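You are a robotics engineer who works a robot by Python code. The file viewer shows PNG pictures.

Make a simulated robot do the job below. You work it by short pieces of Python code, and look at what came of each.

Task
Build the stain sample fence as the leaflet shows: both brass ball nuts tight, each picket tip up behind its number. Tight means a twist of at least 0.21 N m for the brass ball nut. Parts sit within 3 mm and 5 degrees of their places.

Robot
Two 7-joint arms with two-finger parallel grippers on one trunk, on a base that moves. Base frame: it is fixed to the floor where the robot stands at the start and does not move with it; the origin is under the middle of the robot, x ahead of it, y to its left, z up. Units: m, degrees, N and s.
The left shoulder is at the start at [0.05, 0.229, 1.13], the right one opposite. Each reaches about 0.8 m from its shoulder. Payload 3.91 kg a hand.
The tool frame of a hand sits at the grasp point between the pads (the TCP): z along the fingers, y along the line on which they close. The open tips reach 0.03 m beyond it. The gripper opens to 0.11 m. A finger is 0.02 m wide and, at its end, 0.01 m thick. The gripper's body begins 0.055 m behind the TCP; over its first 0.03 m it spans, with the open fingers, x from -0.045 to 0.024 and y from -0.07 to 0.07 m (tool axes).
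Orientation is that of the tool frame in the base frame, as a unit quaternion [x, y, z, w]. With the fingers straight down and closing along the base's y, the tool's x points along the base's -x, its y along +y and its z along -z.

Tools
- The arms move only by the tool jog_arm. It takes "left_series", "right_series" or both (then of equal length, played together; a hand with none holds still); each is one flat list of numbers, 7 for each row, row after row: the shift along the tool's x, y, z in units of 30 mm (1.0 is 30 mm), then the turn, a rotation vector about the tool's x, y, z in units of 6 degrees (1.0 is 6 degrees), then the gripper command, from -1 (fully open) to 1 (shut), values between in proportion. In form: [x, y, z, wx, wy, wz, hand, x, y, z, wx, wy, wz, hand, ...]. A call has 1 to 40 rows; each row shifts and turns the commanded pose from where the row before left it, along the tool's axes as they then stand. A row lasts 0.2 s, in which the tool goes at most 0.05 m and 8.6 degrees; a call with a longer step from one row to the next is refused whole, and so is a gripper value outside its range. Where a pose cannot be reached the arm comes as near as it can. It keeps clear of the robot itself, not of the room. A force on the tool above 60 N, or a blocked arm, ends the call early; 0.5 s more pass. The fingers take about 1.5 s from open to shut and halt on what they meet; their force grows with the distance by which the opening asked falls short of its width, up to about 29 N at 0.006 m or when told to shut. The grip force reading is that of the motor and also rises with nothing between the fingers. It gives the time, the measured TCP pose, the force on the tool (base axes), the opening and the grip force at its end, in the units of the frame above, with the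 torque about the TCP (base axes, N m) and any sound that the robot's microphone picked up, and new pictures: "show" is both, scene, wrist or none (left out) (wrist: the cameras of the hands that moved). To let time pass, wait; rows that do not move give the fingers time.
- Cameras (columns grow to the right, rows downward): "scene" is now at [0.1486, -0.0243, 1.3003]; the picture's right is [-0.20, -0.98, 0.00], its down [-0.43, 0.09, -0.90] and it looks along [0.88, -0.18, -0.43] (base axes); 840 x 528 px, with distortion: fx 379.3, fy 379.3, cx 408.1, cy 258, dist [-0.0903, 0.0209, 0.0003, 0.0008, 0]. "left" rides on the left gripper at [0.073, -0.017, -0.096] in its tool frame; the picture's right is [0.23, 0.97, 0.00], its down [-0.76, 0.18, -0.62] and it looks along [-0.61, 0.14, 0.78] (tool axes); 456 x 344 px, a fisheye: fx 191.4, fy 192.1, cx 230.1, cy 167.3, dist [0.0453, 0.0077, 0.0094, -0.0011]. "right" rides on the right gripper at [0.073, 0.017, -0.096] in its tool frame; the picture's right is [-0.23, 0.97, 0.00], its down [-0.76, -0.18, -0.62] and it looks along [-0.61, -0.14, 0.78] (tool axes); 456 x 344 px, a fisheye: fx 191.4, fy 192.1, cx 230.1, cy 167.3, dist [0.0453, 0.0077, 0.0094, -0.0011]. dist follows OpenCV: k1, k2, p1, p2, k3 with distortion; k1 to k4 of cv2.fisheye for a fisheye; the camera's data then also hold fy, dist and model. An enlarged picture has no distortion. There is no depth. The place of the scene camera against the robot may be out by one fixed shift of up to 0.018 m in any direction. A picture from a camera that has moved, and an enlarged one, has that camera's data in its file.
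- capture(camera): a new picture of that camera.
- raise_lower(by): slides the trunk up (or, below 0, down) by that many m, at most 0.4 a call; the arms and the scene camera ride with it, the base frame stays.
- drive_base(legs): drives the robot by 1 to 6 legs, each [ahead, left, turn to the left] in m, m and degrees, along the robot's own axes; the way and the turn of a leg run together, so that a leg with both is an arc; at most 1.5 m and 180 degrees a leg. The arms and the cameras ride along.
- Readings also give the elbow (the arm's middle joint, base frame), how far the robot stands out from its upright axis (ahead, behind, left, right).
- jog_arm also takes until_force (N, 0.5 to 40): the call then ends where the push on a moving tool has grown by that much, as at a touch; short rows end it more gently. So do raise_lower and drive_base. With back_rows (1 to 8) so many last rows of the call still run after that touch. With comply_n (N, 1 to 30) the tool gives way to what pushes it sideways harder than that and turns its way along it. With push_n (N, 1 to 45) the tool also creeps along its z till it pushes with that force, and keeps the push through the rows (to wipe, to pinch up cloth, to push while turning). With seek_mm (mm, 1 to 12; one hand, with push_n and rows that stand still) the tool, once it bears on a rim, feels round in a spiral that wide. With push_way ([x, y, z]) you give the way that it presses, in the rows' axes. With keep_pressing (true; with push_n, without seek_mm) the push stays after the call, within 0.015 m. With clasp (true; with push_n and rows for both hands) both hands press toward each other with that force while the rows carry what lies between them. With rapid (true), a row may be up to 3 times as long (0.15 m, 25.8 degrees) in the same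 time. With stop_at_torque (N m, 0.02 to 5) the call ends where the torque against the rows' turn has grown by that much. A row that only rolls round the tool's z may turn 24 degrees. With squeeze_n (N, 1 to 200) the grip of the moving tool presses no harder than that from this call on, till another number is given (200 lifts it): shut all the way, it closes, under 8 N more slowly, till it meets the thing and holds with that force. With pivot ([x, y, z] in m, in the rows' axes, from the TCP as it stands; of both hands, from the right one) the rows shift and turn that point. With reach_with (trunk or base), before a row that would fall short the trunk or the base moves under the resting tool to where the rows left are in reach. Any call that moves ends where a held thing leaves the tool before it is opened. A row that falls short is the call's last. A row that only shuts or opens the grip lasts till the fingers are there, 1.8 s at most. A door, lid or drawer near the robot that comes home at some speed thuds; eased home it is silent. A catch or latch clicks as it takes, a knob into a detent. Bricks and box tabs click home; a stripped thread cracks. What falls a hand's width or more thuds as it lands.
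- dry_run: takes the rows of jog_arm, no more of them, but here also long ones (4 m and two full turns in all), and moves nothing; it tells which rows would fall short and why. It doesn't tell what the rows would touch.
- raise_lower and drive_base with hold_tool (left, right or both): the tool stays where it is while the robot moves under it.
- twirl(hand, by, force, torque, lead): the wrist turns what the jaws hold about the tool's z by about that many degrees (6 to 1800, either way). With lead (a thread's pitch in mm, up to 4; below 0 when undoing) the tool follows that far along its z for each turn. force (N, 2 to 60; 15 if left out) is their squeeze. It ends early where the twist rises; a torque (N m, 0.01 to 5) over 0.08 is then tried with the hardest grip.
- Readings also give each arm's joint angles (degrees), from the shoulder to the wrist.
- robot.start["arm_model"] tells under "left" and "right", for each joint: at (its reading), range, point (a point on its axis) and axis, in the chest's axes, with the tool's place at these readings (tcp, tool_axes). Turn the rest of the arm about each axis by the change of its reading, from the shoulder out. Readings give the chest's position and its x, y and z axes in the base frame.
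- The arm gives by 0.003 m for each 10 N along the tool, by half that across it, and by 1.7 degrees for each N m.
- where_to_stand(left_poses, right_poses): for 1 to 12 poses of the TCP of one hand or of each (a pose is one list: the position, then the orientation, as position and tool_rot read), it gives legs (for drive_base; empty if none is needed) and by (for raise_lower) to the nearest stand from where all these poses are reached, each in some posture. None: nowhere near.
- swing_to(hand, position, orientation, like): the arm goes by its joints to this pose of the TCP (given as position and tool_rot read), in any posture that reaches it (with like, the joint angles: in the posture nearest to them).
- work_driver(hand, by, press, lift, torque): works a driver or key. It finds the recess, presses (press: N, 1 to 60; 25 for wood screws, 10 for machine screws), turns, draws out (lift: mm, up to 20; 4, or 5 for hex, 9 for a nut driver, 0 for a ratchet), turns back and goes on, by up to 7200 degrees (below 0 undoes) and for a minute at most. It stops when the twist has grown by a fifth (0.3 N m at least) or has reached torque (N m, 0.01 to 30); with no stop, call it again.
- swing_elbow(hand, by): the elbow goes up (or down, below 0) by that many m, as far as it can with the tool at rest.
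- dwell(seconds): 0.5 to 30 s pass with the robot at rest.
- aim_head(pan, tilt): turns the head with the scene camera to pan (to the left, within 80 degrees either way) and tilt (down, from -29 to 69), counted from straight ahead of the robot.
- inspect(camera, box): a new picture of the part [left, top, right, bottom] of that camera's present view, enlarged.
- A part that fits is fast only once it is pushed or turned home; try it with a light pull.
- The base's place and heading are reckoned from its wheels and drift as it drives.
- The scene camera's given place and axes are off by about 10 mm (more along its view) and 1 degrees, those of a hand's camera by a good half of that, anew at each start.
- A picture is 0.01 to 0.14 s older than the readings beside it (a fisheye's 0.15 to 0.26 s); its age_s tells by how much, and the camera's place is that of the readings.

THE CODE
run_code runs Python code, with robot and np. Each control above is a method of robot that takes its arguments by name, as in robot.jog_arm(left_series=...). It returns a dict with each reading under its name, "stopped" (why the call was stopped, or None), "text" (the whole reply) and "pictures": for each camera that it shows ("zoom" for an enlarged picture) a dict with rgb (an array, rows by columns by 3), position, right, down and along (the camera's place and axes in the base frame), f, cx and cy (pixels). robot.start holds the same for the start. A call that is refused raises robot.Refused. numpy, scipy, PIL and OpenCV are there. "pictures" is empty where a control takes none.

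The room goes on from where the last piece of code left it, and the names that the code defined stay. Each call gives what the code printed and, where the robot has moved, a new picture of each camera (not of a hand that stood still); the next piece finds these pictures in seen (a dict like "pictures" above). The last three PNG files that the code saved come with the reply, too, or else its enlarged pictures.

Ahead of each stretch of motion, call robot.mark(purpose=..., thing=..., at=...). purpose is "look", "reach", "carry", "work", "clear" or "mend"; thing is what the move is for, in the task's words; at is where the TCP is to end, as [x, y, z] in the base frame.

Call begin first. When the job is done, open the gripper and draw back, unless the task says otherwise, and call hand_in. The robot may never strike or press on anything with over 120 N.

Request:
begin()

```text
The code runs in /workdir/runs/start0.
time: 0.0
left_position: [0.4542, 0.0368, 1.1634]
left_tool_rot: [0.0, 1.0, 0.0, 0.0]
left_wrist_force: [0.5, 0.1, -0.2]
left_moment: [0.04, -0.02, -0.04]
left_width: 0.1102
left_finger_force: 0.0
left_joint angles: [112.8, 15.2, -80.8, 77.7, -70.7, 108.7, -112.5]
left_elbow: [0.3294, 0.2915, 1.2479]
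right_position: [0.3259, -0.2576, 1.1205]
right_tool_rot: [0.0, 1.0, 0.001, 0.0]
right_wrist_force: [0.5, 0.5, 1.1]
right_moment: [-0.01, -0.02, -0.01]
right_width: 0.1099
right_finger_force: 0.1
right_joint angles: [-12.5, 127.9, 36.2, 121.8, -48.7, 85.4, -133.4]
right_elbow: [0.1088, -0.4656, 1.3238]
trunk travel left (down, up): [-0.35, 0.153]
robot x, y, heading: [0.0046, 0.0, -0.1]
stands out: [0.5, 0.295, 0.356, 0.54]
chest position: [-0.0003, 0.0002, 1.1301]
chest axes: [[1.0, 0.0, 0.0], [0.0, 1.0, 0.0], [0.0, 0.0, 1.0]]
head pan, tilt: [-11.5, 25.8]
at 0 s; pictures: scene, right, left
```

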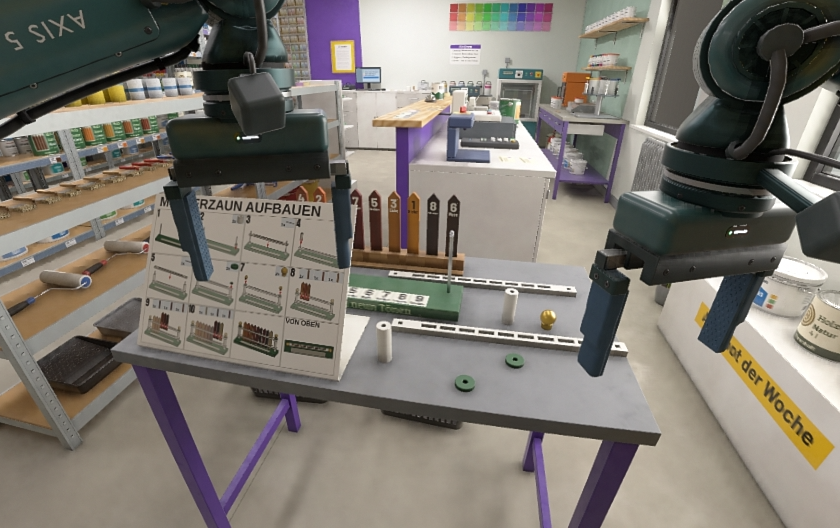

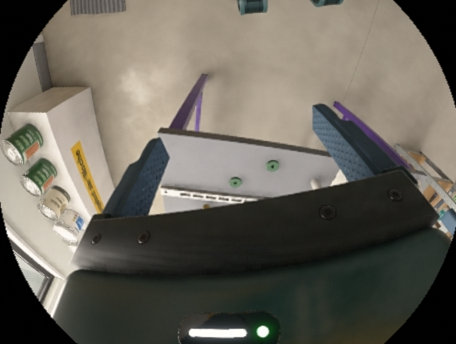

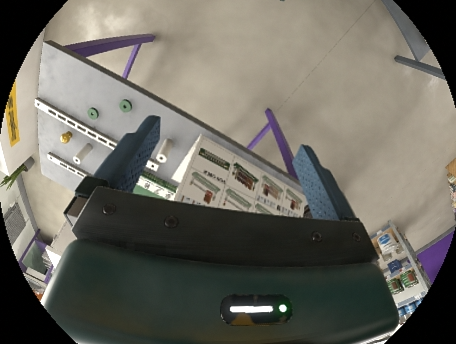

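```python
import pprint
print(robot.start.keys())
pprint.pprint(robot.start["arm_model"])
for k,v in robot.start["pictures"].items():
    print(k, {kk:(vv if kk!='rgb' else vv.shape) for kk,vv in v.items()})
r=robot.inspect(camera="scene", box=[130,185,370,390])
print(r["text"])
print({kk:(vv if kk!='rgb' else vv.shape) for kk,vv in r['pictures']['zoom'].items()})
r=robot.inspect(camera="scene", box=[330,170,650,410])
```

```text
dict_keys(['stopped', 'text', 'time', 'left_position', 'left_tool_rot', 'left_wrist_force', 'left_moment', 'left_width', 'left_finger_force', 'left_joint angles', 'left_elbow', 'right_position', 'right_tool_rot', 'right_wrist_force', 'right_moment', 'right_width', 'right_finger_force', 'right_joint angles', 'right_elbow', 'trunk travel left (down, up)', 'robot x, y, heading', 'stands out', 'chest position', 'chest axes', 'head pan, tilt', 'pictures', 'arm_model'])
{'left': {'at': [112.8, 15.16, -80.83, 77.68, -70.71, 108.72, -112.47],
          'axis': [[0.0, -1.0, 0.0],
                   [-0.3875, 0.0, 0.9219],
                   [-0.8898, -0.2615, -0.374],
                   [0.4209, -0.1538, -0.894],
                   [-0.362, 0.8752, -0.321],
                   [0.9241, 0.3822, -0.0001],
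                   [0.0001, 0.0, 1.0]],
          'point': [[0.05, 0.1646, 0.0],
                    [0.05, 0.229, 0.0],
                    [0.1328, 0.2533, 0.0348],
                    [0.3294, 0.291, 0.1209],
                    [0.3808, 0.2162, 0.1579],
                    [0.4546, 0.0376, 0.2234],
                    [0.4546, 0.0376, 0.1684]],
          'range': [[-66.0, 170.0],
                    [-23.0, 147.0],
                    [-147.0, 147.0],
                    [2.0, 144.0],
                    [-164.0, 164.0],
                    [-115.0, 115.0],
                    [-172.0, 172.0]],
          'slides': [False, False, False, False, False, False, False],
          'tcp': [0.4546, 0.0376, 0.0334],
          'tool_axes': [[-1.0, 0.0, 0.0001],
                        [0.0, 1.0, 0.0],
                        [-0.0001, 0.0, -1.0]]},
 'right': {'at': [-12.54, 127.93, 36.22, 121.82, -48.73, 85.42, -133.37],
           'axis': [[0.0, -1.0, 0.0],
                    [-0.9761, 0.0, 0.2172],
                    [0.1335, -0.7888, 0.6],
                    [-0.4386, 0.4959, 0.7495],
                    [0.6847, 0.7245, -0.0787],
                    [-0.7268, 0.6869, 0.0003],
                    [0.0006, 0.0011, -1.0]],
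           'point': [[0.05, -0.1646, 0.0],
                     [0.05, -0.229, 0.0],
                     [0.0624, -0.3024, 0.0558],
                     [0.1092, -0.4663, 0.1916],
                     [0.1865, -0.4063, 0.1972],
                     [0.3262, -0.2585, 0.1812],
                     [0.3262, -0.2584, 0.1262]],
           'range': [[-66.0, 170.0],
                     [-23.0, 147.0],
                     [-147.0, 147.0],
                     [2.0, 144.0],
                     [-164.0, 164.0],
                     [-115.0, 115.0],
                     [-172.0, 172.0]],
           'slides': [False, False, False, False, False, False, False],
           'tcp': [0.3263, -0.2583, -0.0088],
           'tool_axes': [[-1.0, 0.0002, -0.0005],
                         [0.0002, 1.0, 0.0011],
                         [0.0006, 0.0011, -1.0]]}}
scene {'position': array([ 0.1486, -0.0243,  1.3003]), 'right': array([-0.1993, -0.9799,  0.    ]), 'down': array([-0.4259,  0.0866, -0.9006]), 'along': array([ 0.8825, -0.1795, -0.4346]), 'f': 379.3, 'cx': 408.1, 'cy': 258.0, 'fy': 379.3, 'dist': array([-0.0903,  0.0209,  0.0003,  0.0008,  0.    ]), 'model': 'radial', 'age_s': 0.032, 'rgb': (528, 840, 3)}
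right {'position': array([ 0.253 , -0.2412,  1.2181]), 'right': array([0.2285, 0.9736, 0.0021]), 'down': array([ 0.7609, -0.1799,  0.6234]), 'along': array([ 0.6073, -0.1409, -0.7819]), 'f': 191.4, 'cx': 230.1, 'cy': 167.3, 'fy': 192.1, 'dist': array([ 0.0453,  0.0077,  0.0094, -0.0011]), 'model': 'fisheye', 'age_s': 0.207, 'rgb': (344, 456, 3)}
left {'position': array([0.3821, 0.0212, 1.2583]), 'right': array([-0.2275,  0.9737, -0.0014]), 'down': array([0.7614, 0.1788, 0.6231]), 'along': array([ 0.607 ,  0.1407, -0.7821]), 'f': 191.4, 'cx': 230.1, 'cy': 167.3, 'fy': 192.1, 'dist': array([ 0.0453,  0.0077,  0.0094, -0.0011]), 'model': 'fisheye', 'age_s': 0.207, 'rgb': (344, 456, 3)}
2.43 times; it has an f, cx and cy of its own
{'position': array([ 0.1486, -0.0243,  1.3003]), 'right': array([-0.1993, -0.9799,  0.    ]), 'down': array([-0.4259,  0.0866, -0.9006]), 'along': array([ 0.8825, -0.1795, -0.4346]), 'f': 920.2, 'cx': 824.0, 'cy': 186.6, 'age_s': 0.032, 'rgb': (526, 840, 3)}
at 0 s; pictures: 002_zoom.png, 003_zoom.png
```

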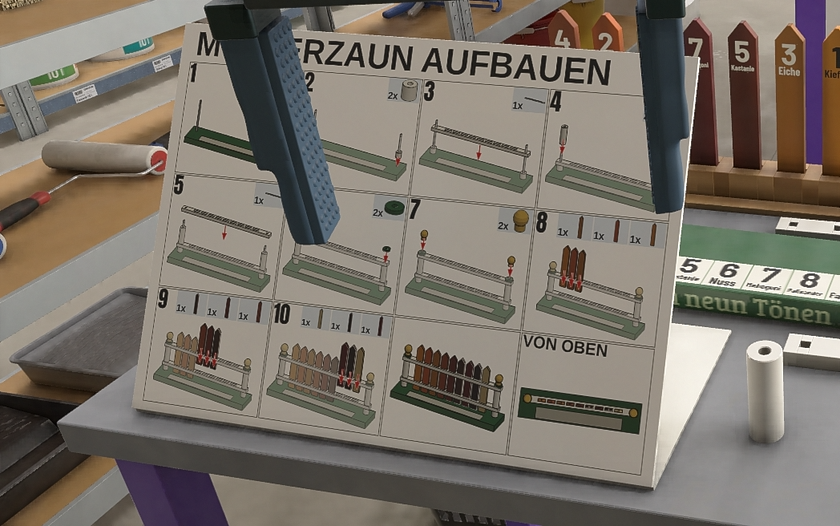

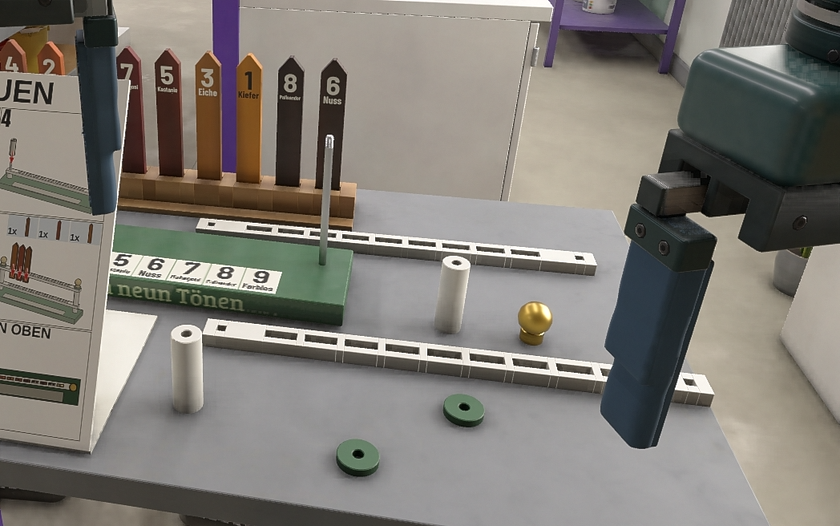

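```python
r=robot.inspect(camera="scene", box=[145,205,255,285])
r=robot.inspect(camera="scene", box=[240,210,355,290])
r=robot.inspect(camera="scene", box=[140,260,255,350])
```

```text
at 0 s; pictures: 004_zoom.png, 005_zoom.png, 006_zoom.png
```

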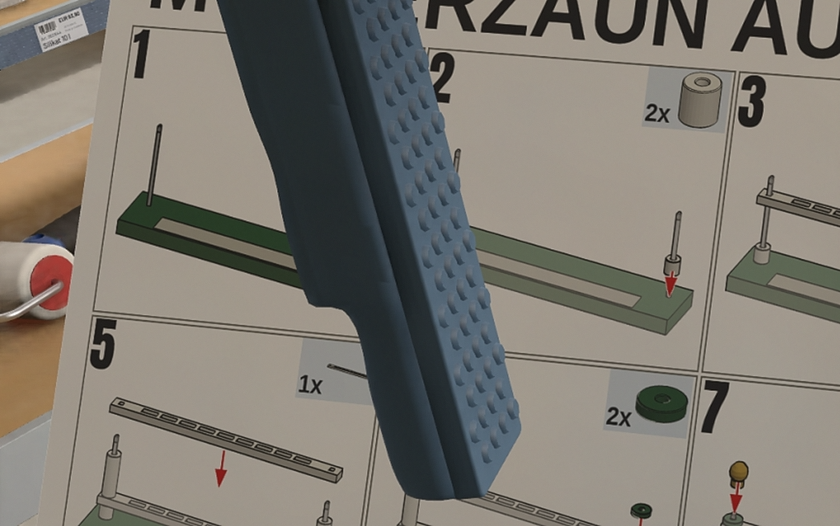

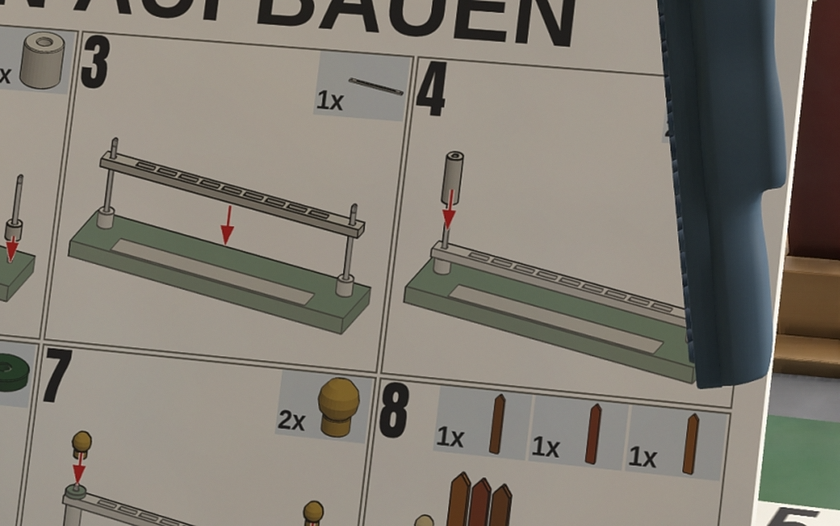

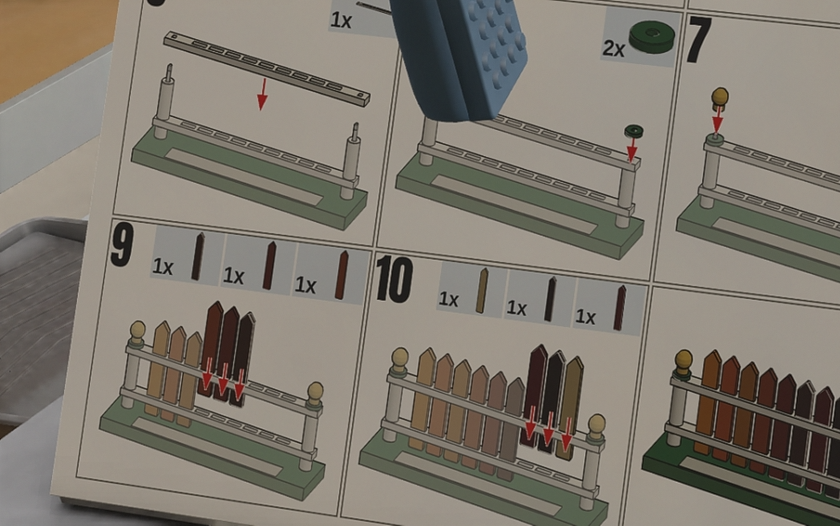

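```python
r=robot.inspect(camera="scene", box=[230,260,350,330])
r=robot.inspect(camera="scene", box=[225,305,345,380])
r=robot.inspect(camera="scene", box=[270,160,480,290])
```

```text
at 0 s; pictures: 007_zoom.png, 008_zoom.png, 009_zoom.png
```

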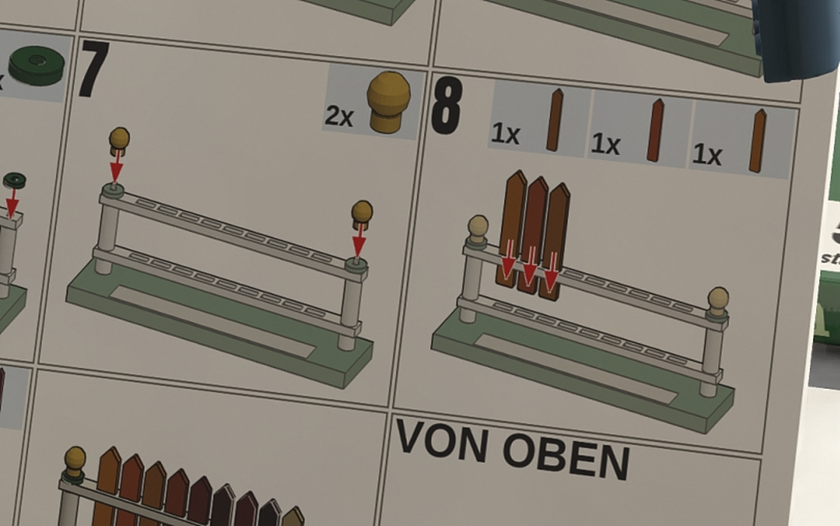

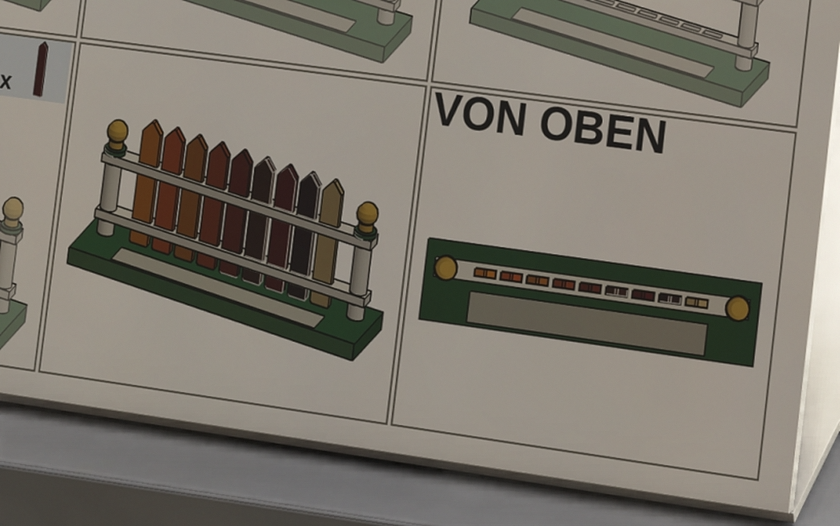

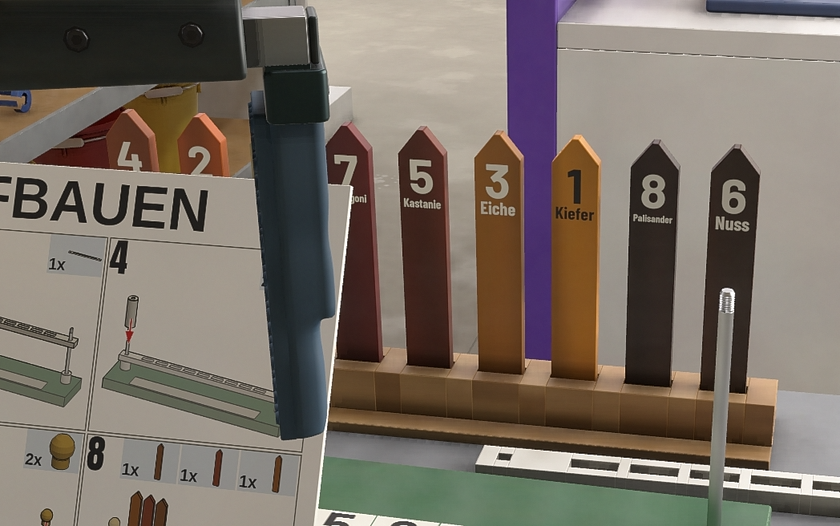

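```python
import cv2, json
from PIL import Image, ImageDraw
from scipy.spatial.transform import Rotation as Rot
from scipy.optimize import least_squares
np.set_printoptions(precision=4, suppress=True, linewidth=160)
def camR(c): return np.array([c['right'],c['down'],c['along']],float).T
def camK(c): return np.array([[c['f'],0,c['cx']],[0,c.get('fy',c['f']),c['cy']],[0,0,1.]])
def ray(c,uv):
    p=np.array(uv,float).reshape(1,1,2)
    m=c.get('model')
    if m=='fisheye': n=cv2.fisheye.undistortPoints(p,camK(c),np.array(c['dist'],float))[0,0]
    elif m=='radial': n=cv2.undistortPointsIter(p,camK(c),np.array(c['dist'],float),None,None,(3,50,1e-9))[0,0]
    else: n=np.array([(uv[0]-c['cx'])/c['f'],(uv[1]-c['cy'])/c.get('fy',c['f'])])
    d=camR(c)@np.array([n[0],n[1],1.]); return np.array(c['position'],float), d/np.linalg.norm(d)
def proj(c,P):
    P=np.atleast_2d(np.array(P,float)); q=(P-np.array(c['position']))@camR(c)
    m=c.get('model')
    if m=='fisheye':
        r=np.hypot(q[:,0],q[:,1]); th=np.arctan2(r,q[:,2]); k=c['dist']
        td=th*(1+k[0]*th**2+k[1]*th**4+k[2]*th**6+k[3]*th**8)
        s=td/np.maximum(r,1e-12); uv=np.c_[c['f']*s*q[:,0]+c['cx'],c['fy']*s*q[:,1]+c['cy']]
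    elif m=='radial':
        uv=cv2.projectPoints(q.reshape(-1,1,3),np.zeros(3),np.zeros(3),camK(c),np.array(c['dist'],float))[0].reshape(-1,2)
    else: uv=np.c_[c['f']*q[:,0]/q[:,2]+c['cx'],c.get('fy',c['f'])*q[:,1]/q[:,2]+c['cy']]
    return uv if len(uv)>1 else uv[0]
def onz(c,uv,z):
    o,d=ray(c,uv); return o+d*(z-o[2])/d[2]
def tri(obs):
    A=np.zeros((3,3)); b=np.zeros(3); rs=[ray(c,uv) for c,uv in obs]
    for o,d in rs:
        M=np.eye(3)-np.outer(d,d); A+=M; b+=M@o
    P=np.linalg.solve(A,b)
    return P,[round(float(np.linalg.norm(np.cross(P-o,d))),4) for o,d in rs]
Z={}
def zoom(name,cam,box):
    r=robot.inspect(camera=cam,box=[int(b) for b in box]); Z[name]=r['pictures']['zoom']; return Z[name]
zoom('l0','left',[20,70,190,200]); zoom('r0','right',[150,120,340,220]); zoom('s0','scene',[360,270,640,410])
for k in ['l0','r0','s0']: print({kk:(vv if kk!='rgb' else vv.shape) for kk,vv in Z[k].items()})
```

```text
{'position': array([0.3821, 0.0212, 1.2583]), 'right': array([-0.2275,  0.9737, -0.0014]), 'down': array([0.7614, 0.1788, 0.6231]), 'along': array([ 0.607 ,  0.1407, -0.7821]), 'f': 278.1, 'cx': 515.3, 'cy': 310.5, 'age_s': 0.207, 'rgb': (456, 456, 3)}
{'position': array([ 0.253 , -0.2412,  1.2181]), 'right': array([0.2285, 0.9736, 0.0021]), 'down': array([ 0.7609, -0.1799,  0.6234]), 'along': array([ 0.6073, -0.1409, -0.7819]), 'f': 414.3, 'cx': 186.7, 'cy': 221.1, 'age_s': 0.207, 'rgb': (456, 456, 3)}
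{'position': array([ 0.1486, -0.0243,  1.3003]), 'right': array([-0.1993, -0.9799,  0.    ]), 'down': array([-0.4259,  0.0866, -0.9006]), 'along': array([ 0.8825, -0.1795, -0.4346]), 'f': 1093.5, 'cx': 140.9, 'cy': 16.3, 'age_s': 0.032, 'rgb': (526, 840, 3)}
at 0 s; pictures: 010_zoom.png, 011_zoom.png, 012_zoom.png
```

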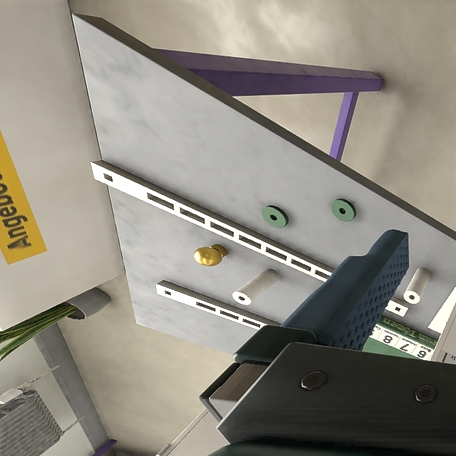

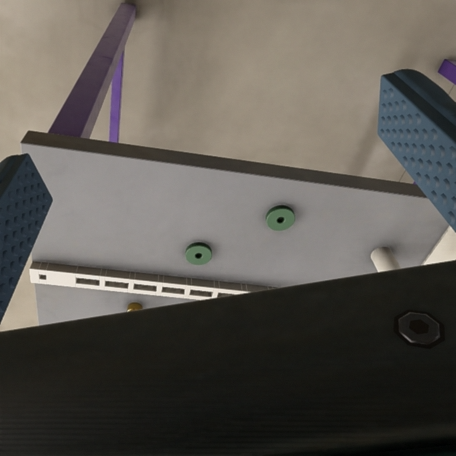

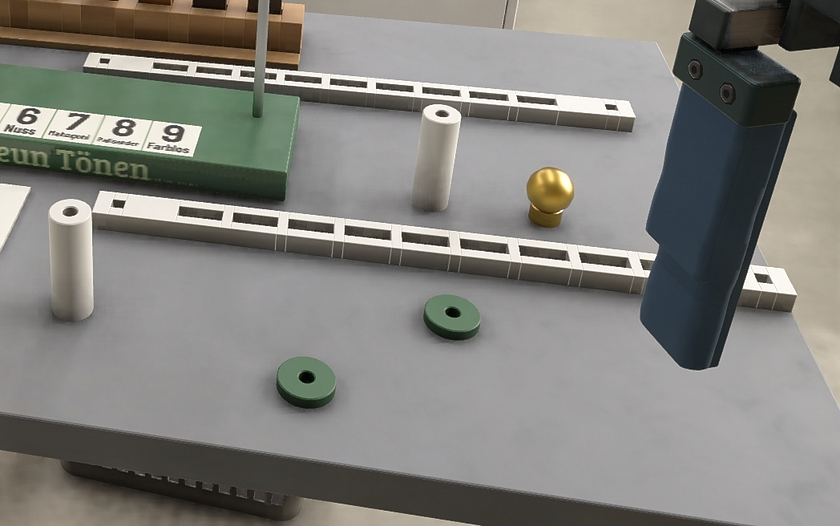

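```python
s,l,r=Z['s0'],Z['l0'],Z['r0']
print('washerA',tri([(s,(306.5,377)),(l,(343,210)),(r,(280,220))]))
print('washerB',tri([(s,(452.5,312)),(l,(273,217)),(r,(198.5,255.5))]))
print('washerA sl',tri([(s,(306.5,377)),(l,(343,210))]), tri([(l,(343,210)),(r,(280,220))]))
print('rail1 R hole',tri([(s,(763,278)),(l,(107.5,177)),(r,(42.5,277))]))
print('rail1 L hole',tri([(s,(119,203.5)),(l,(398,309))]))
print('spacer A top',tri([(s,(70,211)),(l,(412,297))]))
print('spacer B top',tri([(s,(442,113.5)),(l,(241,297))]))
print('nut',tri([(s,(550,189)),(l,(206,256.5))]))
print('rail2 R hole',tri([(s,(612,107)),(l,(167,291))]))
```

```text
washerA (array([ 0.5779, -0.2026,  0.8441]), [0.0116, 0.006, 0.0086])
washerB (array([ 0.6143, -0.3086,  0.8414]), [0.0116, 0.0053, 0.0088])
washerA sl (array([ 0.5736, -0.1972,  0.8578]), [0.0078, 0.0078]) (array([ 0.5822, -0.2027,  0.8283]), [0.0019, 0.0019])
rail1 R hole (array([ 0.6064, -0.5187,  0.8395]), [0.0112, 0.0045, 0.0087])
rail1 L hole (array([ 0.7278, -0.12  ,  0.8759]), [0.009, 0.009])
spacer A top (array([ 0.6477, -0.0786,  0.9338]), [0.0079, 0.0079])
spacer B top (array([ 0.7283, -0.3437,  0.914 ]), [0.0095, 0.0095])
nut (array([ 0.6998, -0.4171,  0.8639]), [0.0076, 0.0076])
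rail2 R hole (array([ 0.8072, -0.5349,  0.8504]), [0.0097, 0.0097])
at 0 s; pictures: none, as the robot has not moved
```

```python
S0=robot.start['pictures']['scene']; L0=robot.start['pictures']['left']; R0=robot.start['pictures']['right']
for n,uv in dict(FL=(111,350),FR=(661,434),BR=(565,265),leafFL=(138,346),leafFR=(339,379),leafBR=(365,317),baseFR=(458,320),rackR=(464,275)).items():
    print(n,onz(S0,uv,0.84))
zoom('f1','scene',[165,200,265,300]); zoom('f2','scene',[300,190,400,290]); zoom('f3','scene',[565,290,765,390])
```

```text
FL [0.7972 0.4303 0.84  ]
FR [ 0.4289 -0.4588  0.84  ]
BR [ 0.9551 -0.625   0.84  ]
leafFL [0.8016 0.381  0.84  ]
leafFR [ 0.6447 -0.0057  0.84  ]
leafBR [ 0.8199 -0.0677  0.84  ]
baseFR [ 0.7701 -0.2572  0.84  ]
rackR [ 0.9567 -0.3346  0.84  ]
at 0 s; pictures: 013_zoom.png, 014_zoom.png, 015_zoom.png
```

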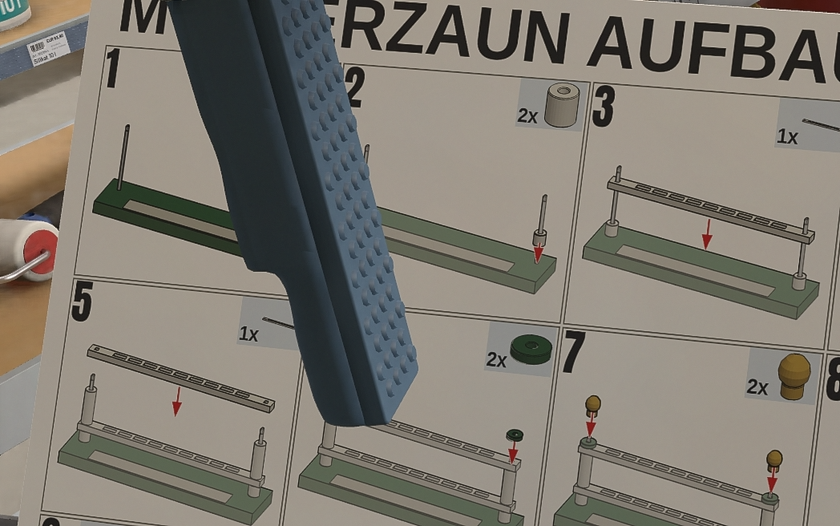

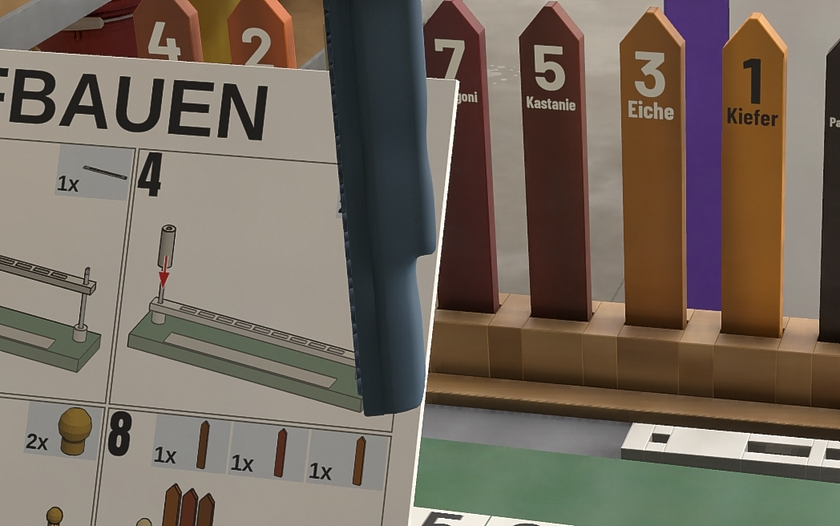

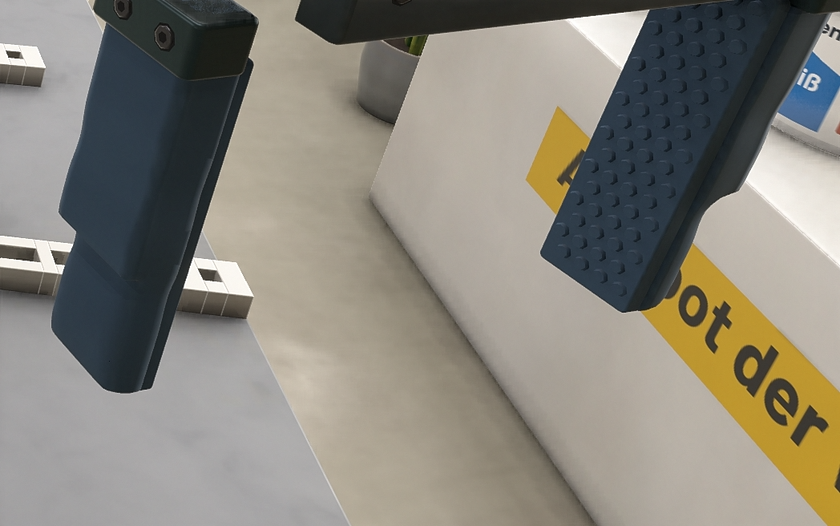

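```python
def T_of(rd,h): return np.array(rd[h+'_position'],float), Rot.from_quat(rd[h+'_tool_rot']).as_matrix()
st=robot.start
def tp(rd,h,v):
    p,R=T_of(rd,h); return p+R@np.array(v)
fing=[('f1',(386,423),tp(st,'left',[0.01,0.0551,0.03])),('f1',(418,371),tp(st,'left',[-0.01,0.0551,0.03])),
('f2',(366,414),tp(st,'left',[0.01,-0.0551,0.03])),('f3',(152,387),tp(st,'right',[0.01,0.055,0.03])),
('f3',(624,311),tp(st,'right',[0.01,-0.055,0.03])),('f3',(541,254),tp(st,'right',[-0.01,-0.055,0.03]))]
for n,uv,P in fing: print(n,uv,proj(Z[n],P),Z[n]['f'])
def corr(c,x):
    # x: shift in cam axes (3), rotvec in cam axes (3)
    R=camR(c); R2=R@Rot.from_rotvec(x[3:6]).as_matrix(); d=dict(c); d['position']=np.array(c['position'])+R@x[:3]
    d['right'],d['down'],d['along']=R2[:,0],R2[:,1],R2[:,2]; return d
def res(x):
    return np.concatenate([(proj(corr(Z[n],x),P)-uv)/Z[n]['f']*0.35/0.0005 for n,uv,P in fing]+[x[:3]/0.015,x[3:]/0.017])
o=least_squares(res,np.zeros(6)); print(o.x,np.degrees(o.x[3:]),o.fun)
xs=o.x
s=corr(Z['s0'],xs)
print('washerA',tri([(s,(306.5,377)),(l,(343,210)),(r,(280,220))]))
print('washerB',tri([(s,(452.5,312)),(l,(273,217)),(r,(198.5,255.5))]))
print('rail1 R hole',tri([(s,(763,278)),(l,(107.5,177)),(r,(42.5,277))]))
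print('rail1 L hole',tri([(s,(119,203.5)),(l,(398,309))]))
print('spacer A top',tri([(s,(70,211)),(l,(412,297))]))
print('spacer B top',tri([(s,(442,113.5)),(l,(241,297))]))
print('nut',tri([(s,(550,189)),(l,(206,256.5))]))
print('rail2 R hole',tri([(s,(612,107)),(l,(167,291))]))
```

```text
f1 (386, 423) [366.3943 516.6   ] 1916.4
f1 (418, 371) [399.889  455.8626] 1916.4
f2 (366, 414) [340.6149 505.713 ] 1974.1
f3 (152, 387) [143.6359 469.0498] 1407.8
f3 (624, 311) [615.6374 387.5998] 1407.8
f3 (541, 254) [528.3391 322.9499] 1407.8
[-0.0023  0.0141 -0.0011 -0.0033 -0.0016  0.0009] [-0.1894 -0.0939  0.0491] [ 0.7948  0.3251  0.8863 -1.0832 -2.6154  0.4514  1.4564  0.6637  0.6546  0.5947 -1.5394 -1.0861 -0.1501  0.9427 -0.0718 -0.1944 -0.0964  0.0504]
washerA (array([ 0.5812, -0.203 ,  0.8314]), [0.0025, 0.0016, 0.0031])
washerB (array([ 0.6183, -0.311 ,  0.8287]), [0.0017, 0.0018, 0.0033])
rail1 R hole (array([ 0.6105, -0.5252,  0.8266]), [0.0017, 0.002, 0.003])
rail1 L hole (array([ 0.7585, -0.1269,  0.8374]), [0.0027, 0.0027])
spacer A top (array([ 0.6728, -0.0826,  0.8991]), [0.0022, 0.0022])
spacer B top (array([ 0.7413, -0.3539,  0.8932]), [0.0016, 0.0016])
nut (array([ 0.7095, -0.4278,  0.8433]), [0.0005, 0.0005])
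rail2 R hole (array([ 0.8189, -0.5476,  0.8304]), [0.0013, 0.0013])
at 0 s; pictures: none, as the robot has not moved
```

```python
Sc=corr(S0,xs)
pts={}
for n,uv in dict(FL=(111,350),FR=(661,434),BR=(565,265),leafFL=(138,346),leafFR=(339,379),leafBR=(365,317),baseFR=(458,320),rackR=(464,275)).items():
    pts[n]=onz(Sc,uv,0.82); print(n,pts[n])
e=pts['FL']-pts['FR']; th=np.degrees(np.arctan2(e[1],e[0]))-90; print(th,np.linalg.norm(e))
Rt=Rot.from_euler('z',th,degrees=True).as_matrix()
def tt(P): return Rt.T@np.array(P)
for n in pts: print(n,tt(pts[n]))
for n,P in dict(wA=[0.5812,-0.203,0.83],wB=[0.6183,-0.311,0.83],r1R=[0.6105,-0.5252,0.83],r1L=[0.7585,-0.1269,0.83],sA=[0.6728,-0.0826,.9],sB=[0.7413,-0.3539,.9],nut=[0.7095,-0.4278,.84],r2R=[0.8189,-0.5476,.83]).items(): print(n,tt(P))
print('r2L',tt(onz(s,(105,61),0.832)))
print('post base',tt(onz(s,(258,114),0.845)))
# leaflet top right corner: same table-y as its bottom right
o,d=ray(Sc,(355,204)); o=tt(o); d=tt(d); y=tt(pts['leafFR'])[1]; print('leaf top',o+d*(y-o[1])/d[1])
o,d=ray(Sc,(160,193)); o=tt(o); d=tt(d); y=tt(pts['leafFL'])[1]; print('leaf topL',o+d*(y-o[1])/d[1])
print('post top', [tt(onz(Sc,(451,231),z)) for z in (0.94,0.96,0.98)])
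for uv in [(453.5,195),(433,194),(414,193),(394,191),(375,190),(356,190),(318,186),(300,186)]: print(uv,tt(onz(Sc,uv,1.0)))
```

```text
FL [0.7984 0.4423 0.82  ]
FR [ 0.4251 -0.4595  0.82  ]
BR [ 0.955  -0.6248  0.82  ]
leafFL [0.8027 0.3922 0.82  ]
leafFR [ 0.6435 -0.0003  0.82  ]
leafBR [ 0.8202 -0.0629  0.82  ]
baseFR [ 0.7698 -0.2546  0.82  ]
rackR [ 0.9573 -0.3323  0.82  ]
-22.48457683149671 0.9759779819033565
FL [0.5685 0.714  0.82  ]
FR [ 0.5685 -0.262   0.82  ]
BR [ 1.1213 -0.2121  0.82  ]
leafFL [0.5917 0.6693 0.82  ]
leafFR [0.5947 0.2458 0.82  ]
leafBR [0.7819 0.2556 0.82  ]
baseFR [0.8086 0.0591 0.82  ]
rackR [1.0116 0.0591 0.82  ]
wA [0.6147 0.0347 0.83  ]
wB [ 0.6902 -0.0509  0.83  ]
r1R [ 0.7649 -0.2518  0.83  ]
r1L [0.7494 0.1728 0.83  ]
sA [0.6532 0.181  0.9   ]
sB [ 0.8203 -0.0435  0.9   ]
nut [ 0.8192 -0.1239  0.84  ]
r2R [ 0.9661 -0.1928  0.83  ]
r2L [0.9646 0.2293 0.832 ]
post base [0.8784 0.087  0.845 ]
leaf top [0.7374 0.2458 1.0865]
leaf topL [0.7517 0.6693 1.0841]
post top [array([1.0098, 0.0983, 0.94  ]), array([0.9598, 0.0947, 0.96  ]), array([0.9097, 0.0911, 0.98  ])]
(453.5, 195) [1.1168 0.1042 1.    ]
(433, 194) [1.1155 0.1587 1.    ]
(414, 193) [1.1151 0.2101 1.    ]
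(394, 191) [1.1242 0.2674 1.    ]
(375, 190) [1.1245 0.3214 1.    ]
(356, 190) [1.1154 0.3735 1.    ]
(318, 186) [1.1378 0.4962 1.    ]
(300, 186) [1.1296 0.549  1.    ]
at 0 s; pictures: none, as the robot has not moved
```

```python
print('wheels',onz(R0,(255,13),0.02),onz(R0,(327,6),0.02))
for uv in [(385,413),(460,429),(255,397),(325,403),(295,430),(527,470)]: print('floor',uv,tt(onz(Sc,uv,0.0)))
AM=robot.start['arm_model']
def fk(h,q,full=False):
    m=AM[h]; R=np.eye(3); t=np.zeros(3); P=[];A=[]
    for i in range(7):
        a=np.array(m['axis'][i]); a=a/np.linalg.norm(a); p=np.array(m['point'][i])
        P.append(R@p+t); A.append(R@a)
        Ri=Rot.from_rotvec(a*np.radians(q[i]-m['at'][i])).as_matrix()
        t=t+R@(p-Ri@p); R=R@Ri
    tcp=R@np.array(m['tcp'])+t; RR=R@np.array(m['tool_axes']).T
    return (tcp,RR,np.array(P),np.array(A)) if full else (tcp,RR)
for h in ['left','right']:
    tcp,RR,P,A=fk(h,AM[h]['at'],True)
    print(h,np.linalg.norm(P[3]-P[1]),np.linalg.norm(P[5]-P[3]),np.linalg.norm(tcp-P[5]))
    print(fk(h,[0,0,0,0,0,0,0],True))
def Rdown(yaw):  # tool z down; yaw=0: tool y along +y of base
    return Rot.from_euler('z',yaw,degrees=True).as_matrix()@np.diag([-1.,1,-1])
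def pose(Pt,R): return list(map(float,Rt@np.array(Pt)))+list(map(float,Rot.from_matrix(Rt@R).as_quat()))
print(robot.where_to_stand(left_poses=[pose([1.03,0.5,1.03],Rdown(-90)),pose([0.88,0.51,0.9],Rdown(0)),pose([0.88,0.45,1.18],Rdown(-90))],
  right_poses=[pose([1.03,0.1,1.03],Rdown(90)),pose([0.96,0.02,0.84],Rdown(90)),pose([0.61,0.03,0.84],Rdown(0)),pose([0.88,0.3,0.88],Rdown(90))]))
zoom('t1','right',[200,0,380,80]); zoom('t2','scene',[200,340,660,528])
```

```text
wheels [ 0.1585 -0.0753  0.02  ] [0.163  0.3538 0.02  ]
floor (385, 413) [1.2392 0.3523 0.    ]
floor (460, 429) [1.2161 0.0326 0.    ]
floor (255, 397) [1.204  0.9474 0.    ]
floor (325, 403) [1.2396 0.6242 0.    ]
floor (295, 430) [1.0776 0.6904 0.    ]
floor (527, 470) [ 1.074  -0.2244  0.    ]
left 0.310685001247244 0.30065403705920857 0.19
(array([ 0.05  ,  0.2289, -0.8   ]), array([[-1.    ,  0.0001,  0.0001],
       [ 0.0001,  1.    , -0.0001],
       [-0.0001, -0.0001, -1.    ]]), array([[ 0.05  ,  0.1646,  0.    ],
       [ 0.05  ,  0.229 ,  0.    ],
       [ 0.05  ,  0.229 , -0.093 ],
       [ 0.07  ,  0.229 , -0.31  ],
       [ 0.05  ,  0.2289, -0.406 ],
       [ 0.05  ,  0.229 , -0.61  ],
       [ 0.05  ,  0.2289, -0.665 ]]), array([[ 0.    , -1.    ,  0.    ],
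       [ 1.    ,  0.    , -0.    ],
       [ 0.    ,  0.    ,  1.    ],
       [-0.    , -1.    ,  0.0001],
       [-0.    ,  0.0001,  1.    ],
       [-0.0002, -1.    ,  0.0001],
       [-0.0001,  0.0001,  1.    ]]))
right 0.31068712557812883 0.3006293398855141 0.1900001315789018
(array([ 0.05  , -0.2291, -0.8   ]), array([[-1.    , -0.    , -0.0001],
       [-0.    ,  1.    ,  0.    ],
       [ 0.0002,  0.    , -1.    ]]), array([[ 0.05  , -0.1646,  0.    ],
       [ 0.05  , -0.229 ,  0.    ],
       [ 0.05  , -0.229 , -0.093 ],
       [ 0.07  , -0.2289, -0.31  ],
       [ 0.0501, -0.229 , -0.406 ],
       [ 0.05  , -0.229 , -0.61  ],
       [ 0.05  , -0.229 , -0.665 ]]), array([[ 0.    , -1.    ,  0.    ],
       [-1.    ,  0.    ,  0.0001],
       [-0.0001,  0.    , -1.    ],
       [-0.    , -1.    , -0.    ],
       [-0.    ,  0.    , -1.    ],
       [-0.    , -1.    , -0.    ],
       [-0.0001,  0.    , -1.    ]]))
{'stopped': None, 'text': 'legs: None\nby: None', 'legs': None, 'by': None, 'pictures': {}}
at 0 s; pictures: scene, 017_zoom.png, 018_zoom.png
```

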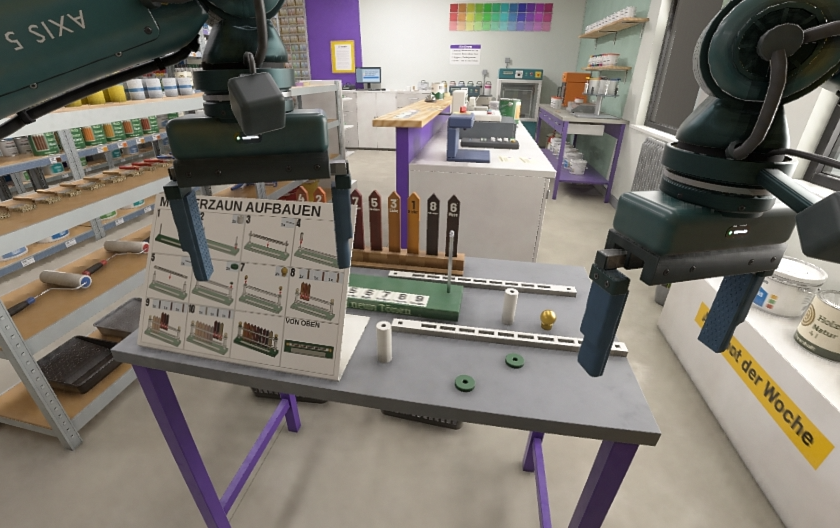

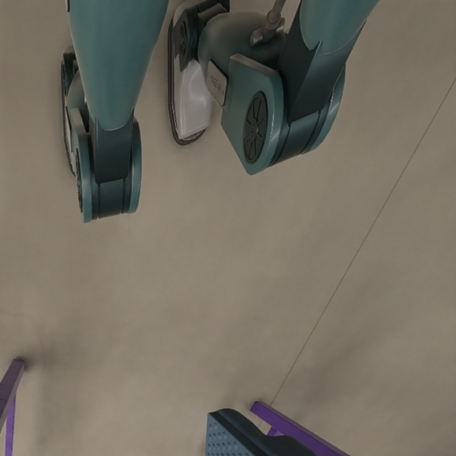

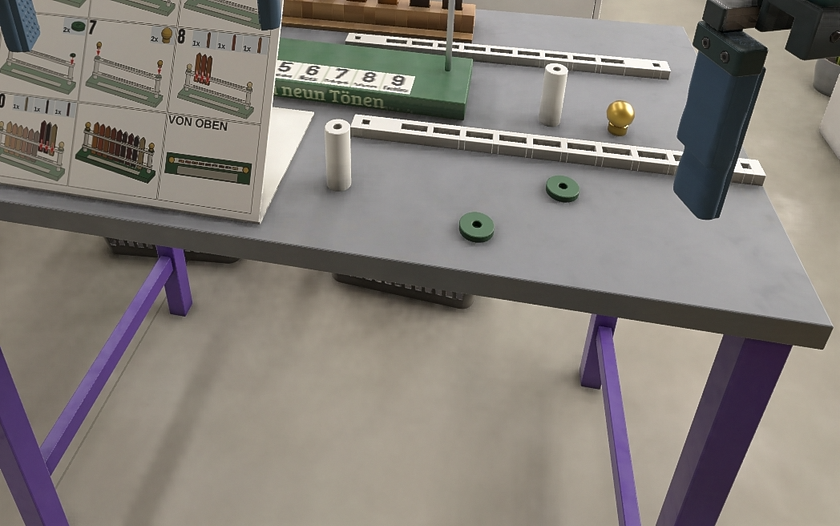

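```python
robot.mark(purpose="reach", thing="fence parts on the table", at=[0.4542,0.0368,1.313])
rd=robot.raise_lower(by=0.15); print(rd['text'])
rd=robot.aim_head(pan=0,tilt=52); print(rd['text'])
S1=rd['pictures']['scene']; print({k:v for k,v in S1.items() if k!='rgb'})
```

```text
time: 2.4
left_position: [0.454, 0.0383, 1.3123]
left_tool_rot: [0.0, 1.0, 0.0, 0.0]
left_wrist_force: [-0.3, 0.5, -0.8]
left_moment: [0.01, -0.01, 0.0]
left_width: 0.1102
left_finger_force: 0.1
left_joint angles: [112.7, 15.2, -80.8, 77.7, -70.8, 108.7, -112.4]
left_elbow: [0.3299, 0.2921, 1.4014]
right_position: [0.3257, -0.2582, 1.2697]
right_tool_rot: [0.0, 1.0, 0.0, 0.0]
right_wrist_force: [0.1, 0.1, 0.7]
right_moment: [0.02, -0.03, 0.01]
right_width: 0.1099
right_finger_force: 0.0
right_joint angles: [-12.7, 127.8, 36.3, 121.9, -48.9, 85.4, -133.3]
right_elbow: [0.1081, -0.4668, 1.4713]
trunk travel left (down, up): [-0.5, 0.003]
robot x, y, heading: [0.0046, 0.0, -0.1]
stands out: [0.5, 0.295, 0.356, 0.54]
chest position: [0.0, -0.001, 1.2796]
chest axes: [[1.0, 0.0, -0.0001], [0.0, 1.0, 0.0], [0.0001, 0.0, 1.0]]
head pan, tilt: [-11.5, 25.8]
time: 3.7
left_position: [0.454, 0.0377, 1.3137]
left_tool_rot: [0.0, 1.0, 0.0, 0.0]
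left_wrist_force: [0.3, -0.3, 0.2]
left_moment: [-0.01, -0.03, 0.0]
left_width: 0.1102
left_finger_force: 0.0
left_joint angles: [112.7, 15.1, -80.8, 77.7, -70.8, 108.8, -112.5]
left_elbow: [0.331, 0.2888, 1.4]
right_position: [0.3257, -0.2579, 1.271]
right_tool_rot: [0.0, 1.0, 0.001, 0.0]
right_wrist_force: [-0.1, 0.8, -0.4]
right_moment: [-0.03, 0.01, 0.04]
right_width: 0.1099
right_finger_force: 0.1
right_joint angles: [-12.7, 127.9, 36.4, 121.8, -48.8, 85.5, -133.3]
right_elbow: [0.1116, -0.4671, 1.4734]
trunk travel left (down, up): [-0.5, 0.003]
robot x, y, heading: [0.0046, 0.0, -0.1]
stands out: [0.5, 0.295, 0.356, 0.54]
chest position: [-0.0001, -0.001, 1.2796]
chest axes: [[1.0, 0.0, 0.0], [0.0, 1.0, 0.0], [0.0, 0.0, 1.0]]
head pan, tilt: [0.0, 51.9]
{'position': array([ 0.125 , -0.0001,  1.3998]), 'right': array([-0.0007, -1.    ,  0.    ]), 'down': array([-0.7867,  0.0005, -0.6173]), 'along': array([ 0.6173, -0.0004, -0.7867]), 'f': 379.3, 'cx': 408.1, 'cy': 258.0, 'fy': 379.3, 'dist': array([-0.0903,  0.0209,  0.0003,  0.0008,  0.    ]), 'model': 'radial', 'age_s': 0.044}
at 4 s; pictures: scene, right, left
```

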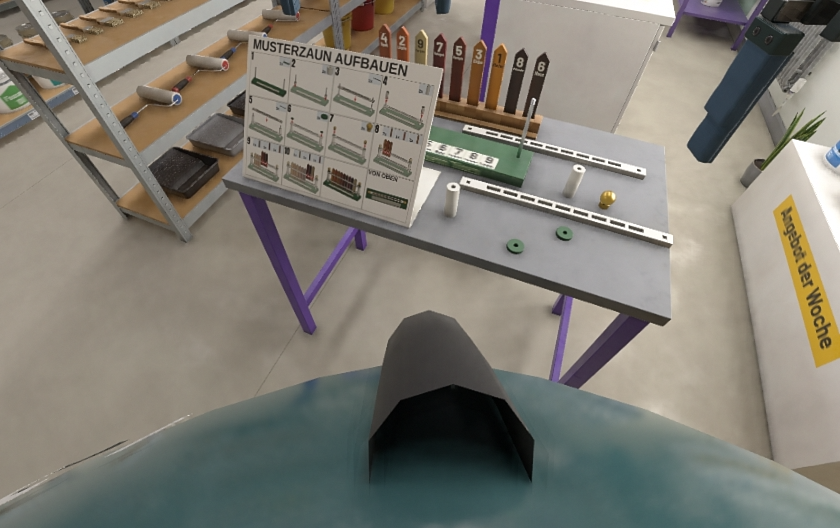

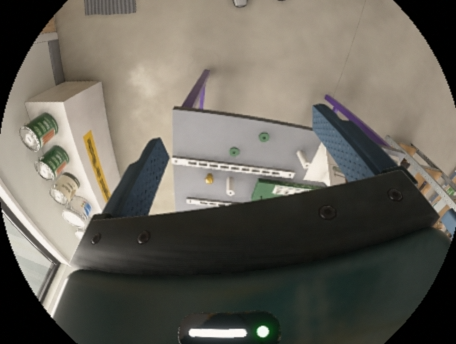

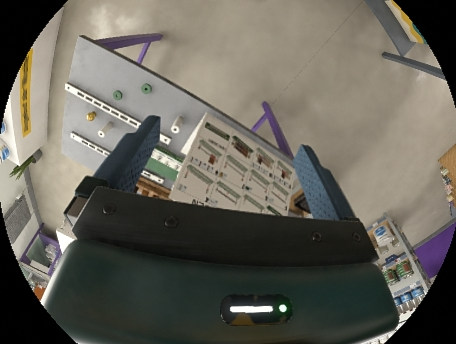

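```python
zoom('a','scene',[235,35,450,230]); zoom('b','scene',[360,15,580,150]); zoom('c','scene',[420,90,690,270])
def ik(h,p,R,q0,reg=0.002,margin=4):
    lo=np.array(AM[h]['range'])[:,0]+margin; hi=np.array(AM[h]['range'])[:,1]-margin
    def f(q):
        t,RR=fk(h,q); return np.r_[(t-p)*1000,Rot.from_matrix(RR@R.T).as_rotvec()*200,(q-q0)*reg]
    o=least_squares(f,np.clip(q0,lo+.1,hi-.1),bounds=(lo,hi),max_nfev=60)
    return o.x,np.linalg.norm(o.fun[:6])
rng=np.random.default_rng(0)
def reach(h,Pt,R,stand,n=6):
    p=np.array(Pt)-np.array(stand); best=None
    for k in range(n):
        q0=np.array([60,50,-50,80,-50,70,0.])*(1 if h=='left' else np.array([1,1,-1,1,1,1,1]))+(rng.normal(size=7)*np.array([20,20,20,10,40,20,90]) if k else 0)
        q,e=ik(h,p,R,q0)
        if best is None or e<best[1]: best=(q,e)
        if e<0.5: break
    return best
for X in (0.34,0.38):
  for h,Pt,R in [('left',[1.03,0.5,1.0],Rdown(-90)),('left',[1.03,0.5,1.0],Rdown(90)),('left',[1.03,0.3,1.08],Rdown(-90)),('left',[0.88,0.45,1.18],Rdown(-90)),('left',[0.88,0.51,0.93],Rdown(0)),
     ('right',[1.03,0.1,1.03],Rdown(90)),('right',[0.96,0.02,0.84],Rdown(90)),('right',[0.61,0.03,0.84],Rdown(0)),('right',[0.88,0.3,0.88],Rdown(90)),('right',[0.88,0.3,1.18],Rdown(90))]:
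    q,e=reach(h,Pt,R,[X,0.27,1.28],3); print(X,h,Pt,q.round(0),round(e,1))
```

```text
0.34 left [1.03, 0.5, 1.0] [  83.    4. -106.    7.  -75.   76.   94.] 25.6
0.34 left [1.03, 0.5, 1.0] [ 82.   4. -95.   7. -85.  76. -86.] 25.6
0.34 left [1.03, 0.3, 1.08] [ 89. -14. -91.   7. -90.  80. 111.] 42.8
0.34 left [0.88, 0.45, 1.18] [ 94.  32. -80.  78. -89. 103. 136.] 0.0
0.34 left [0.88, 0.51, 0.93] [  72.   37.  -90.   73. -101.   75. -143.] 0.0
0.34 right [1.03, 0.1, 1.03] [ 84.  -2. -83.   7. -98.  80.  99.] 24.9
0.34 right [0.96, 0.02, 0.84] [  64.    5.  -62.    7. -119.   66.   92.] 8.6
0.34 right [0.61, 0.03, 0.84] [  85.  -19.  143.  115.  -61.  -58. -109.] 69.1
0.34 right [0.88, 0.3, 0.88] [  61.   -9.  -71.   36. -126.   79.  134.] 0.0
0.34 right [0.88, 0.3, 1.18] [  87.   -4.  -62.   54. -110.  110.  144.] 0.0
0.38 left [1.03, 0.5, 1.0] [ 81.  11. -89.  22. -93.  82. 101.] 0.0
0.38 left [1.03, 0.5, 1.0] [ 81.  11. -89.  22. -92.  82. -79.] 0.0
0.38 left [1.03, 0.3, 1.08] [ 89. -15. -87.   7. -94.  86. 112.] 15.1
0.38 left [0.88, 0.45, 1.18] [ 95.  37. -81.  89. -86. 102. 143.] 0.0
0.38 left [0.88, 0.51, 0.93] [  70.   43.  -90.   85. -103.   76. -136.] 0.0
0.38 right [1.03, 0.1, 1.03] [  78.    4.  -59.   23. -122.   90.  105.] 0.0
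0.38 right [0.96, 0.02, 0.84] [  48.   12.  -30.   40. -150.   82.   99.] 0.0
0.38 right [0.61, 0.03, 0.84] [ -28.    2.   13.  126. -160.   98.  168.] 48.1
0.38 right [0.88, 0.3, 0.88] [  50.   -5.  -59.   55. -142.   89.  138.] 0.0
0.38 right [0.88, 0.3, 1.18] [  86.    1.  -66.   68. -103.  111.  154.] 0.0
at 4 s; pictures: 023_zoom.png, 024_zoom.png, 025_zoom.png
```

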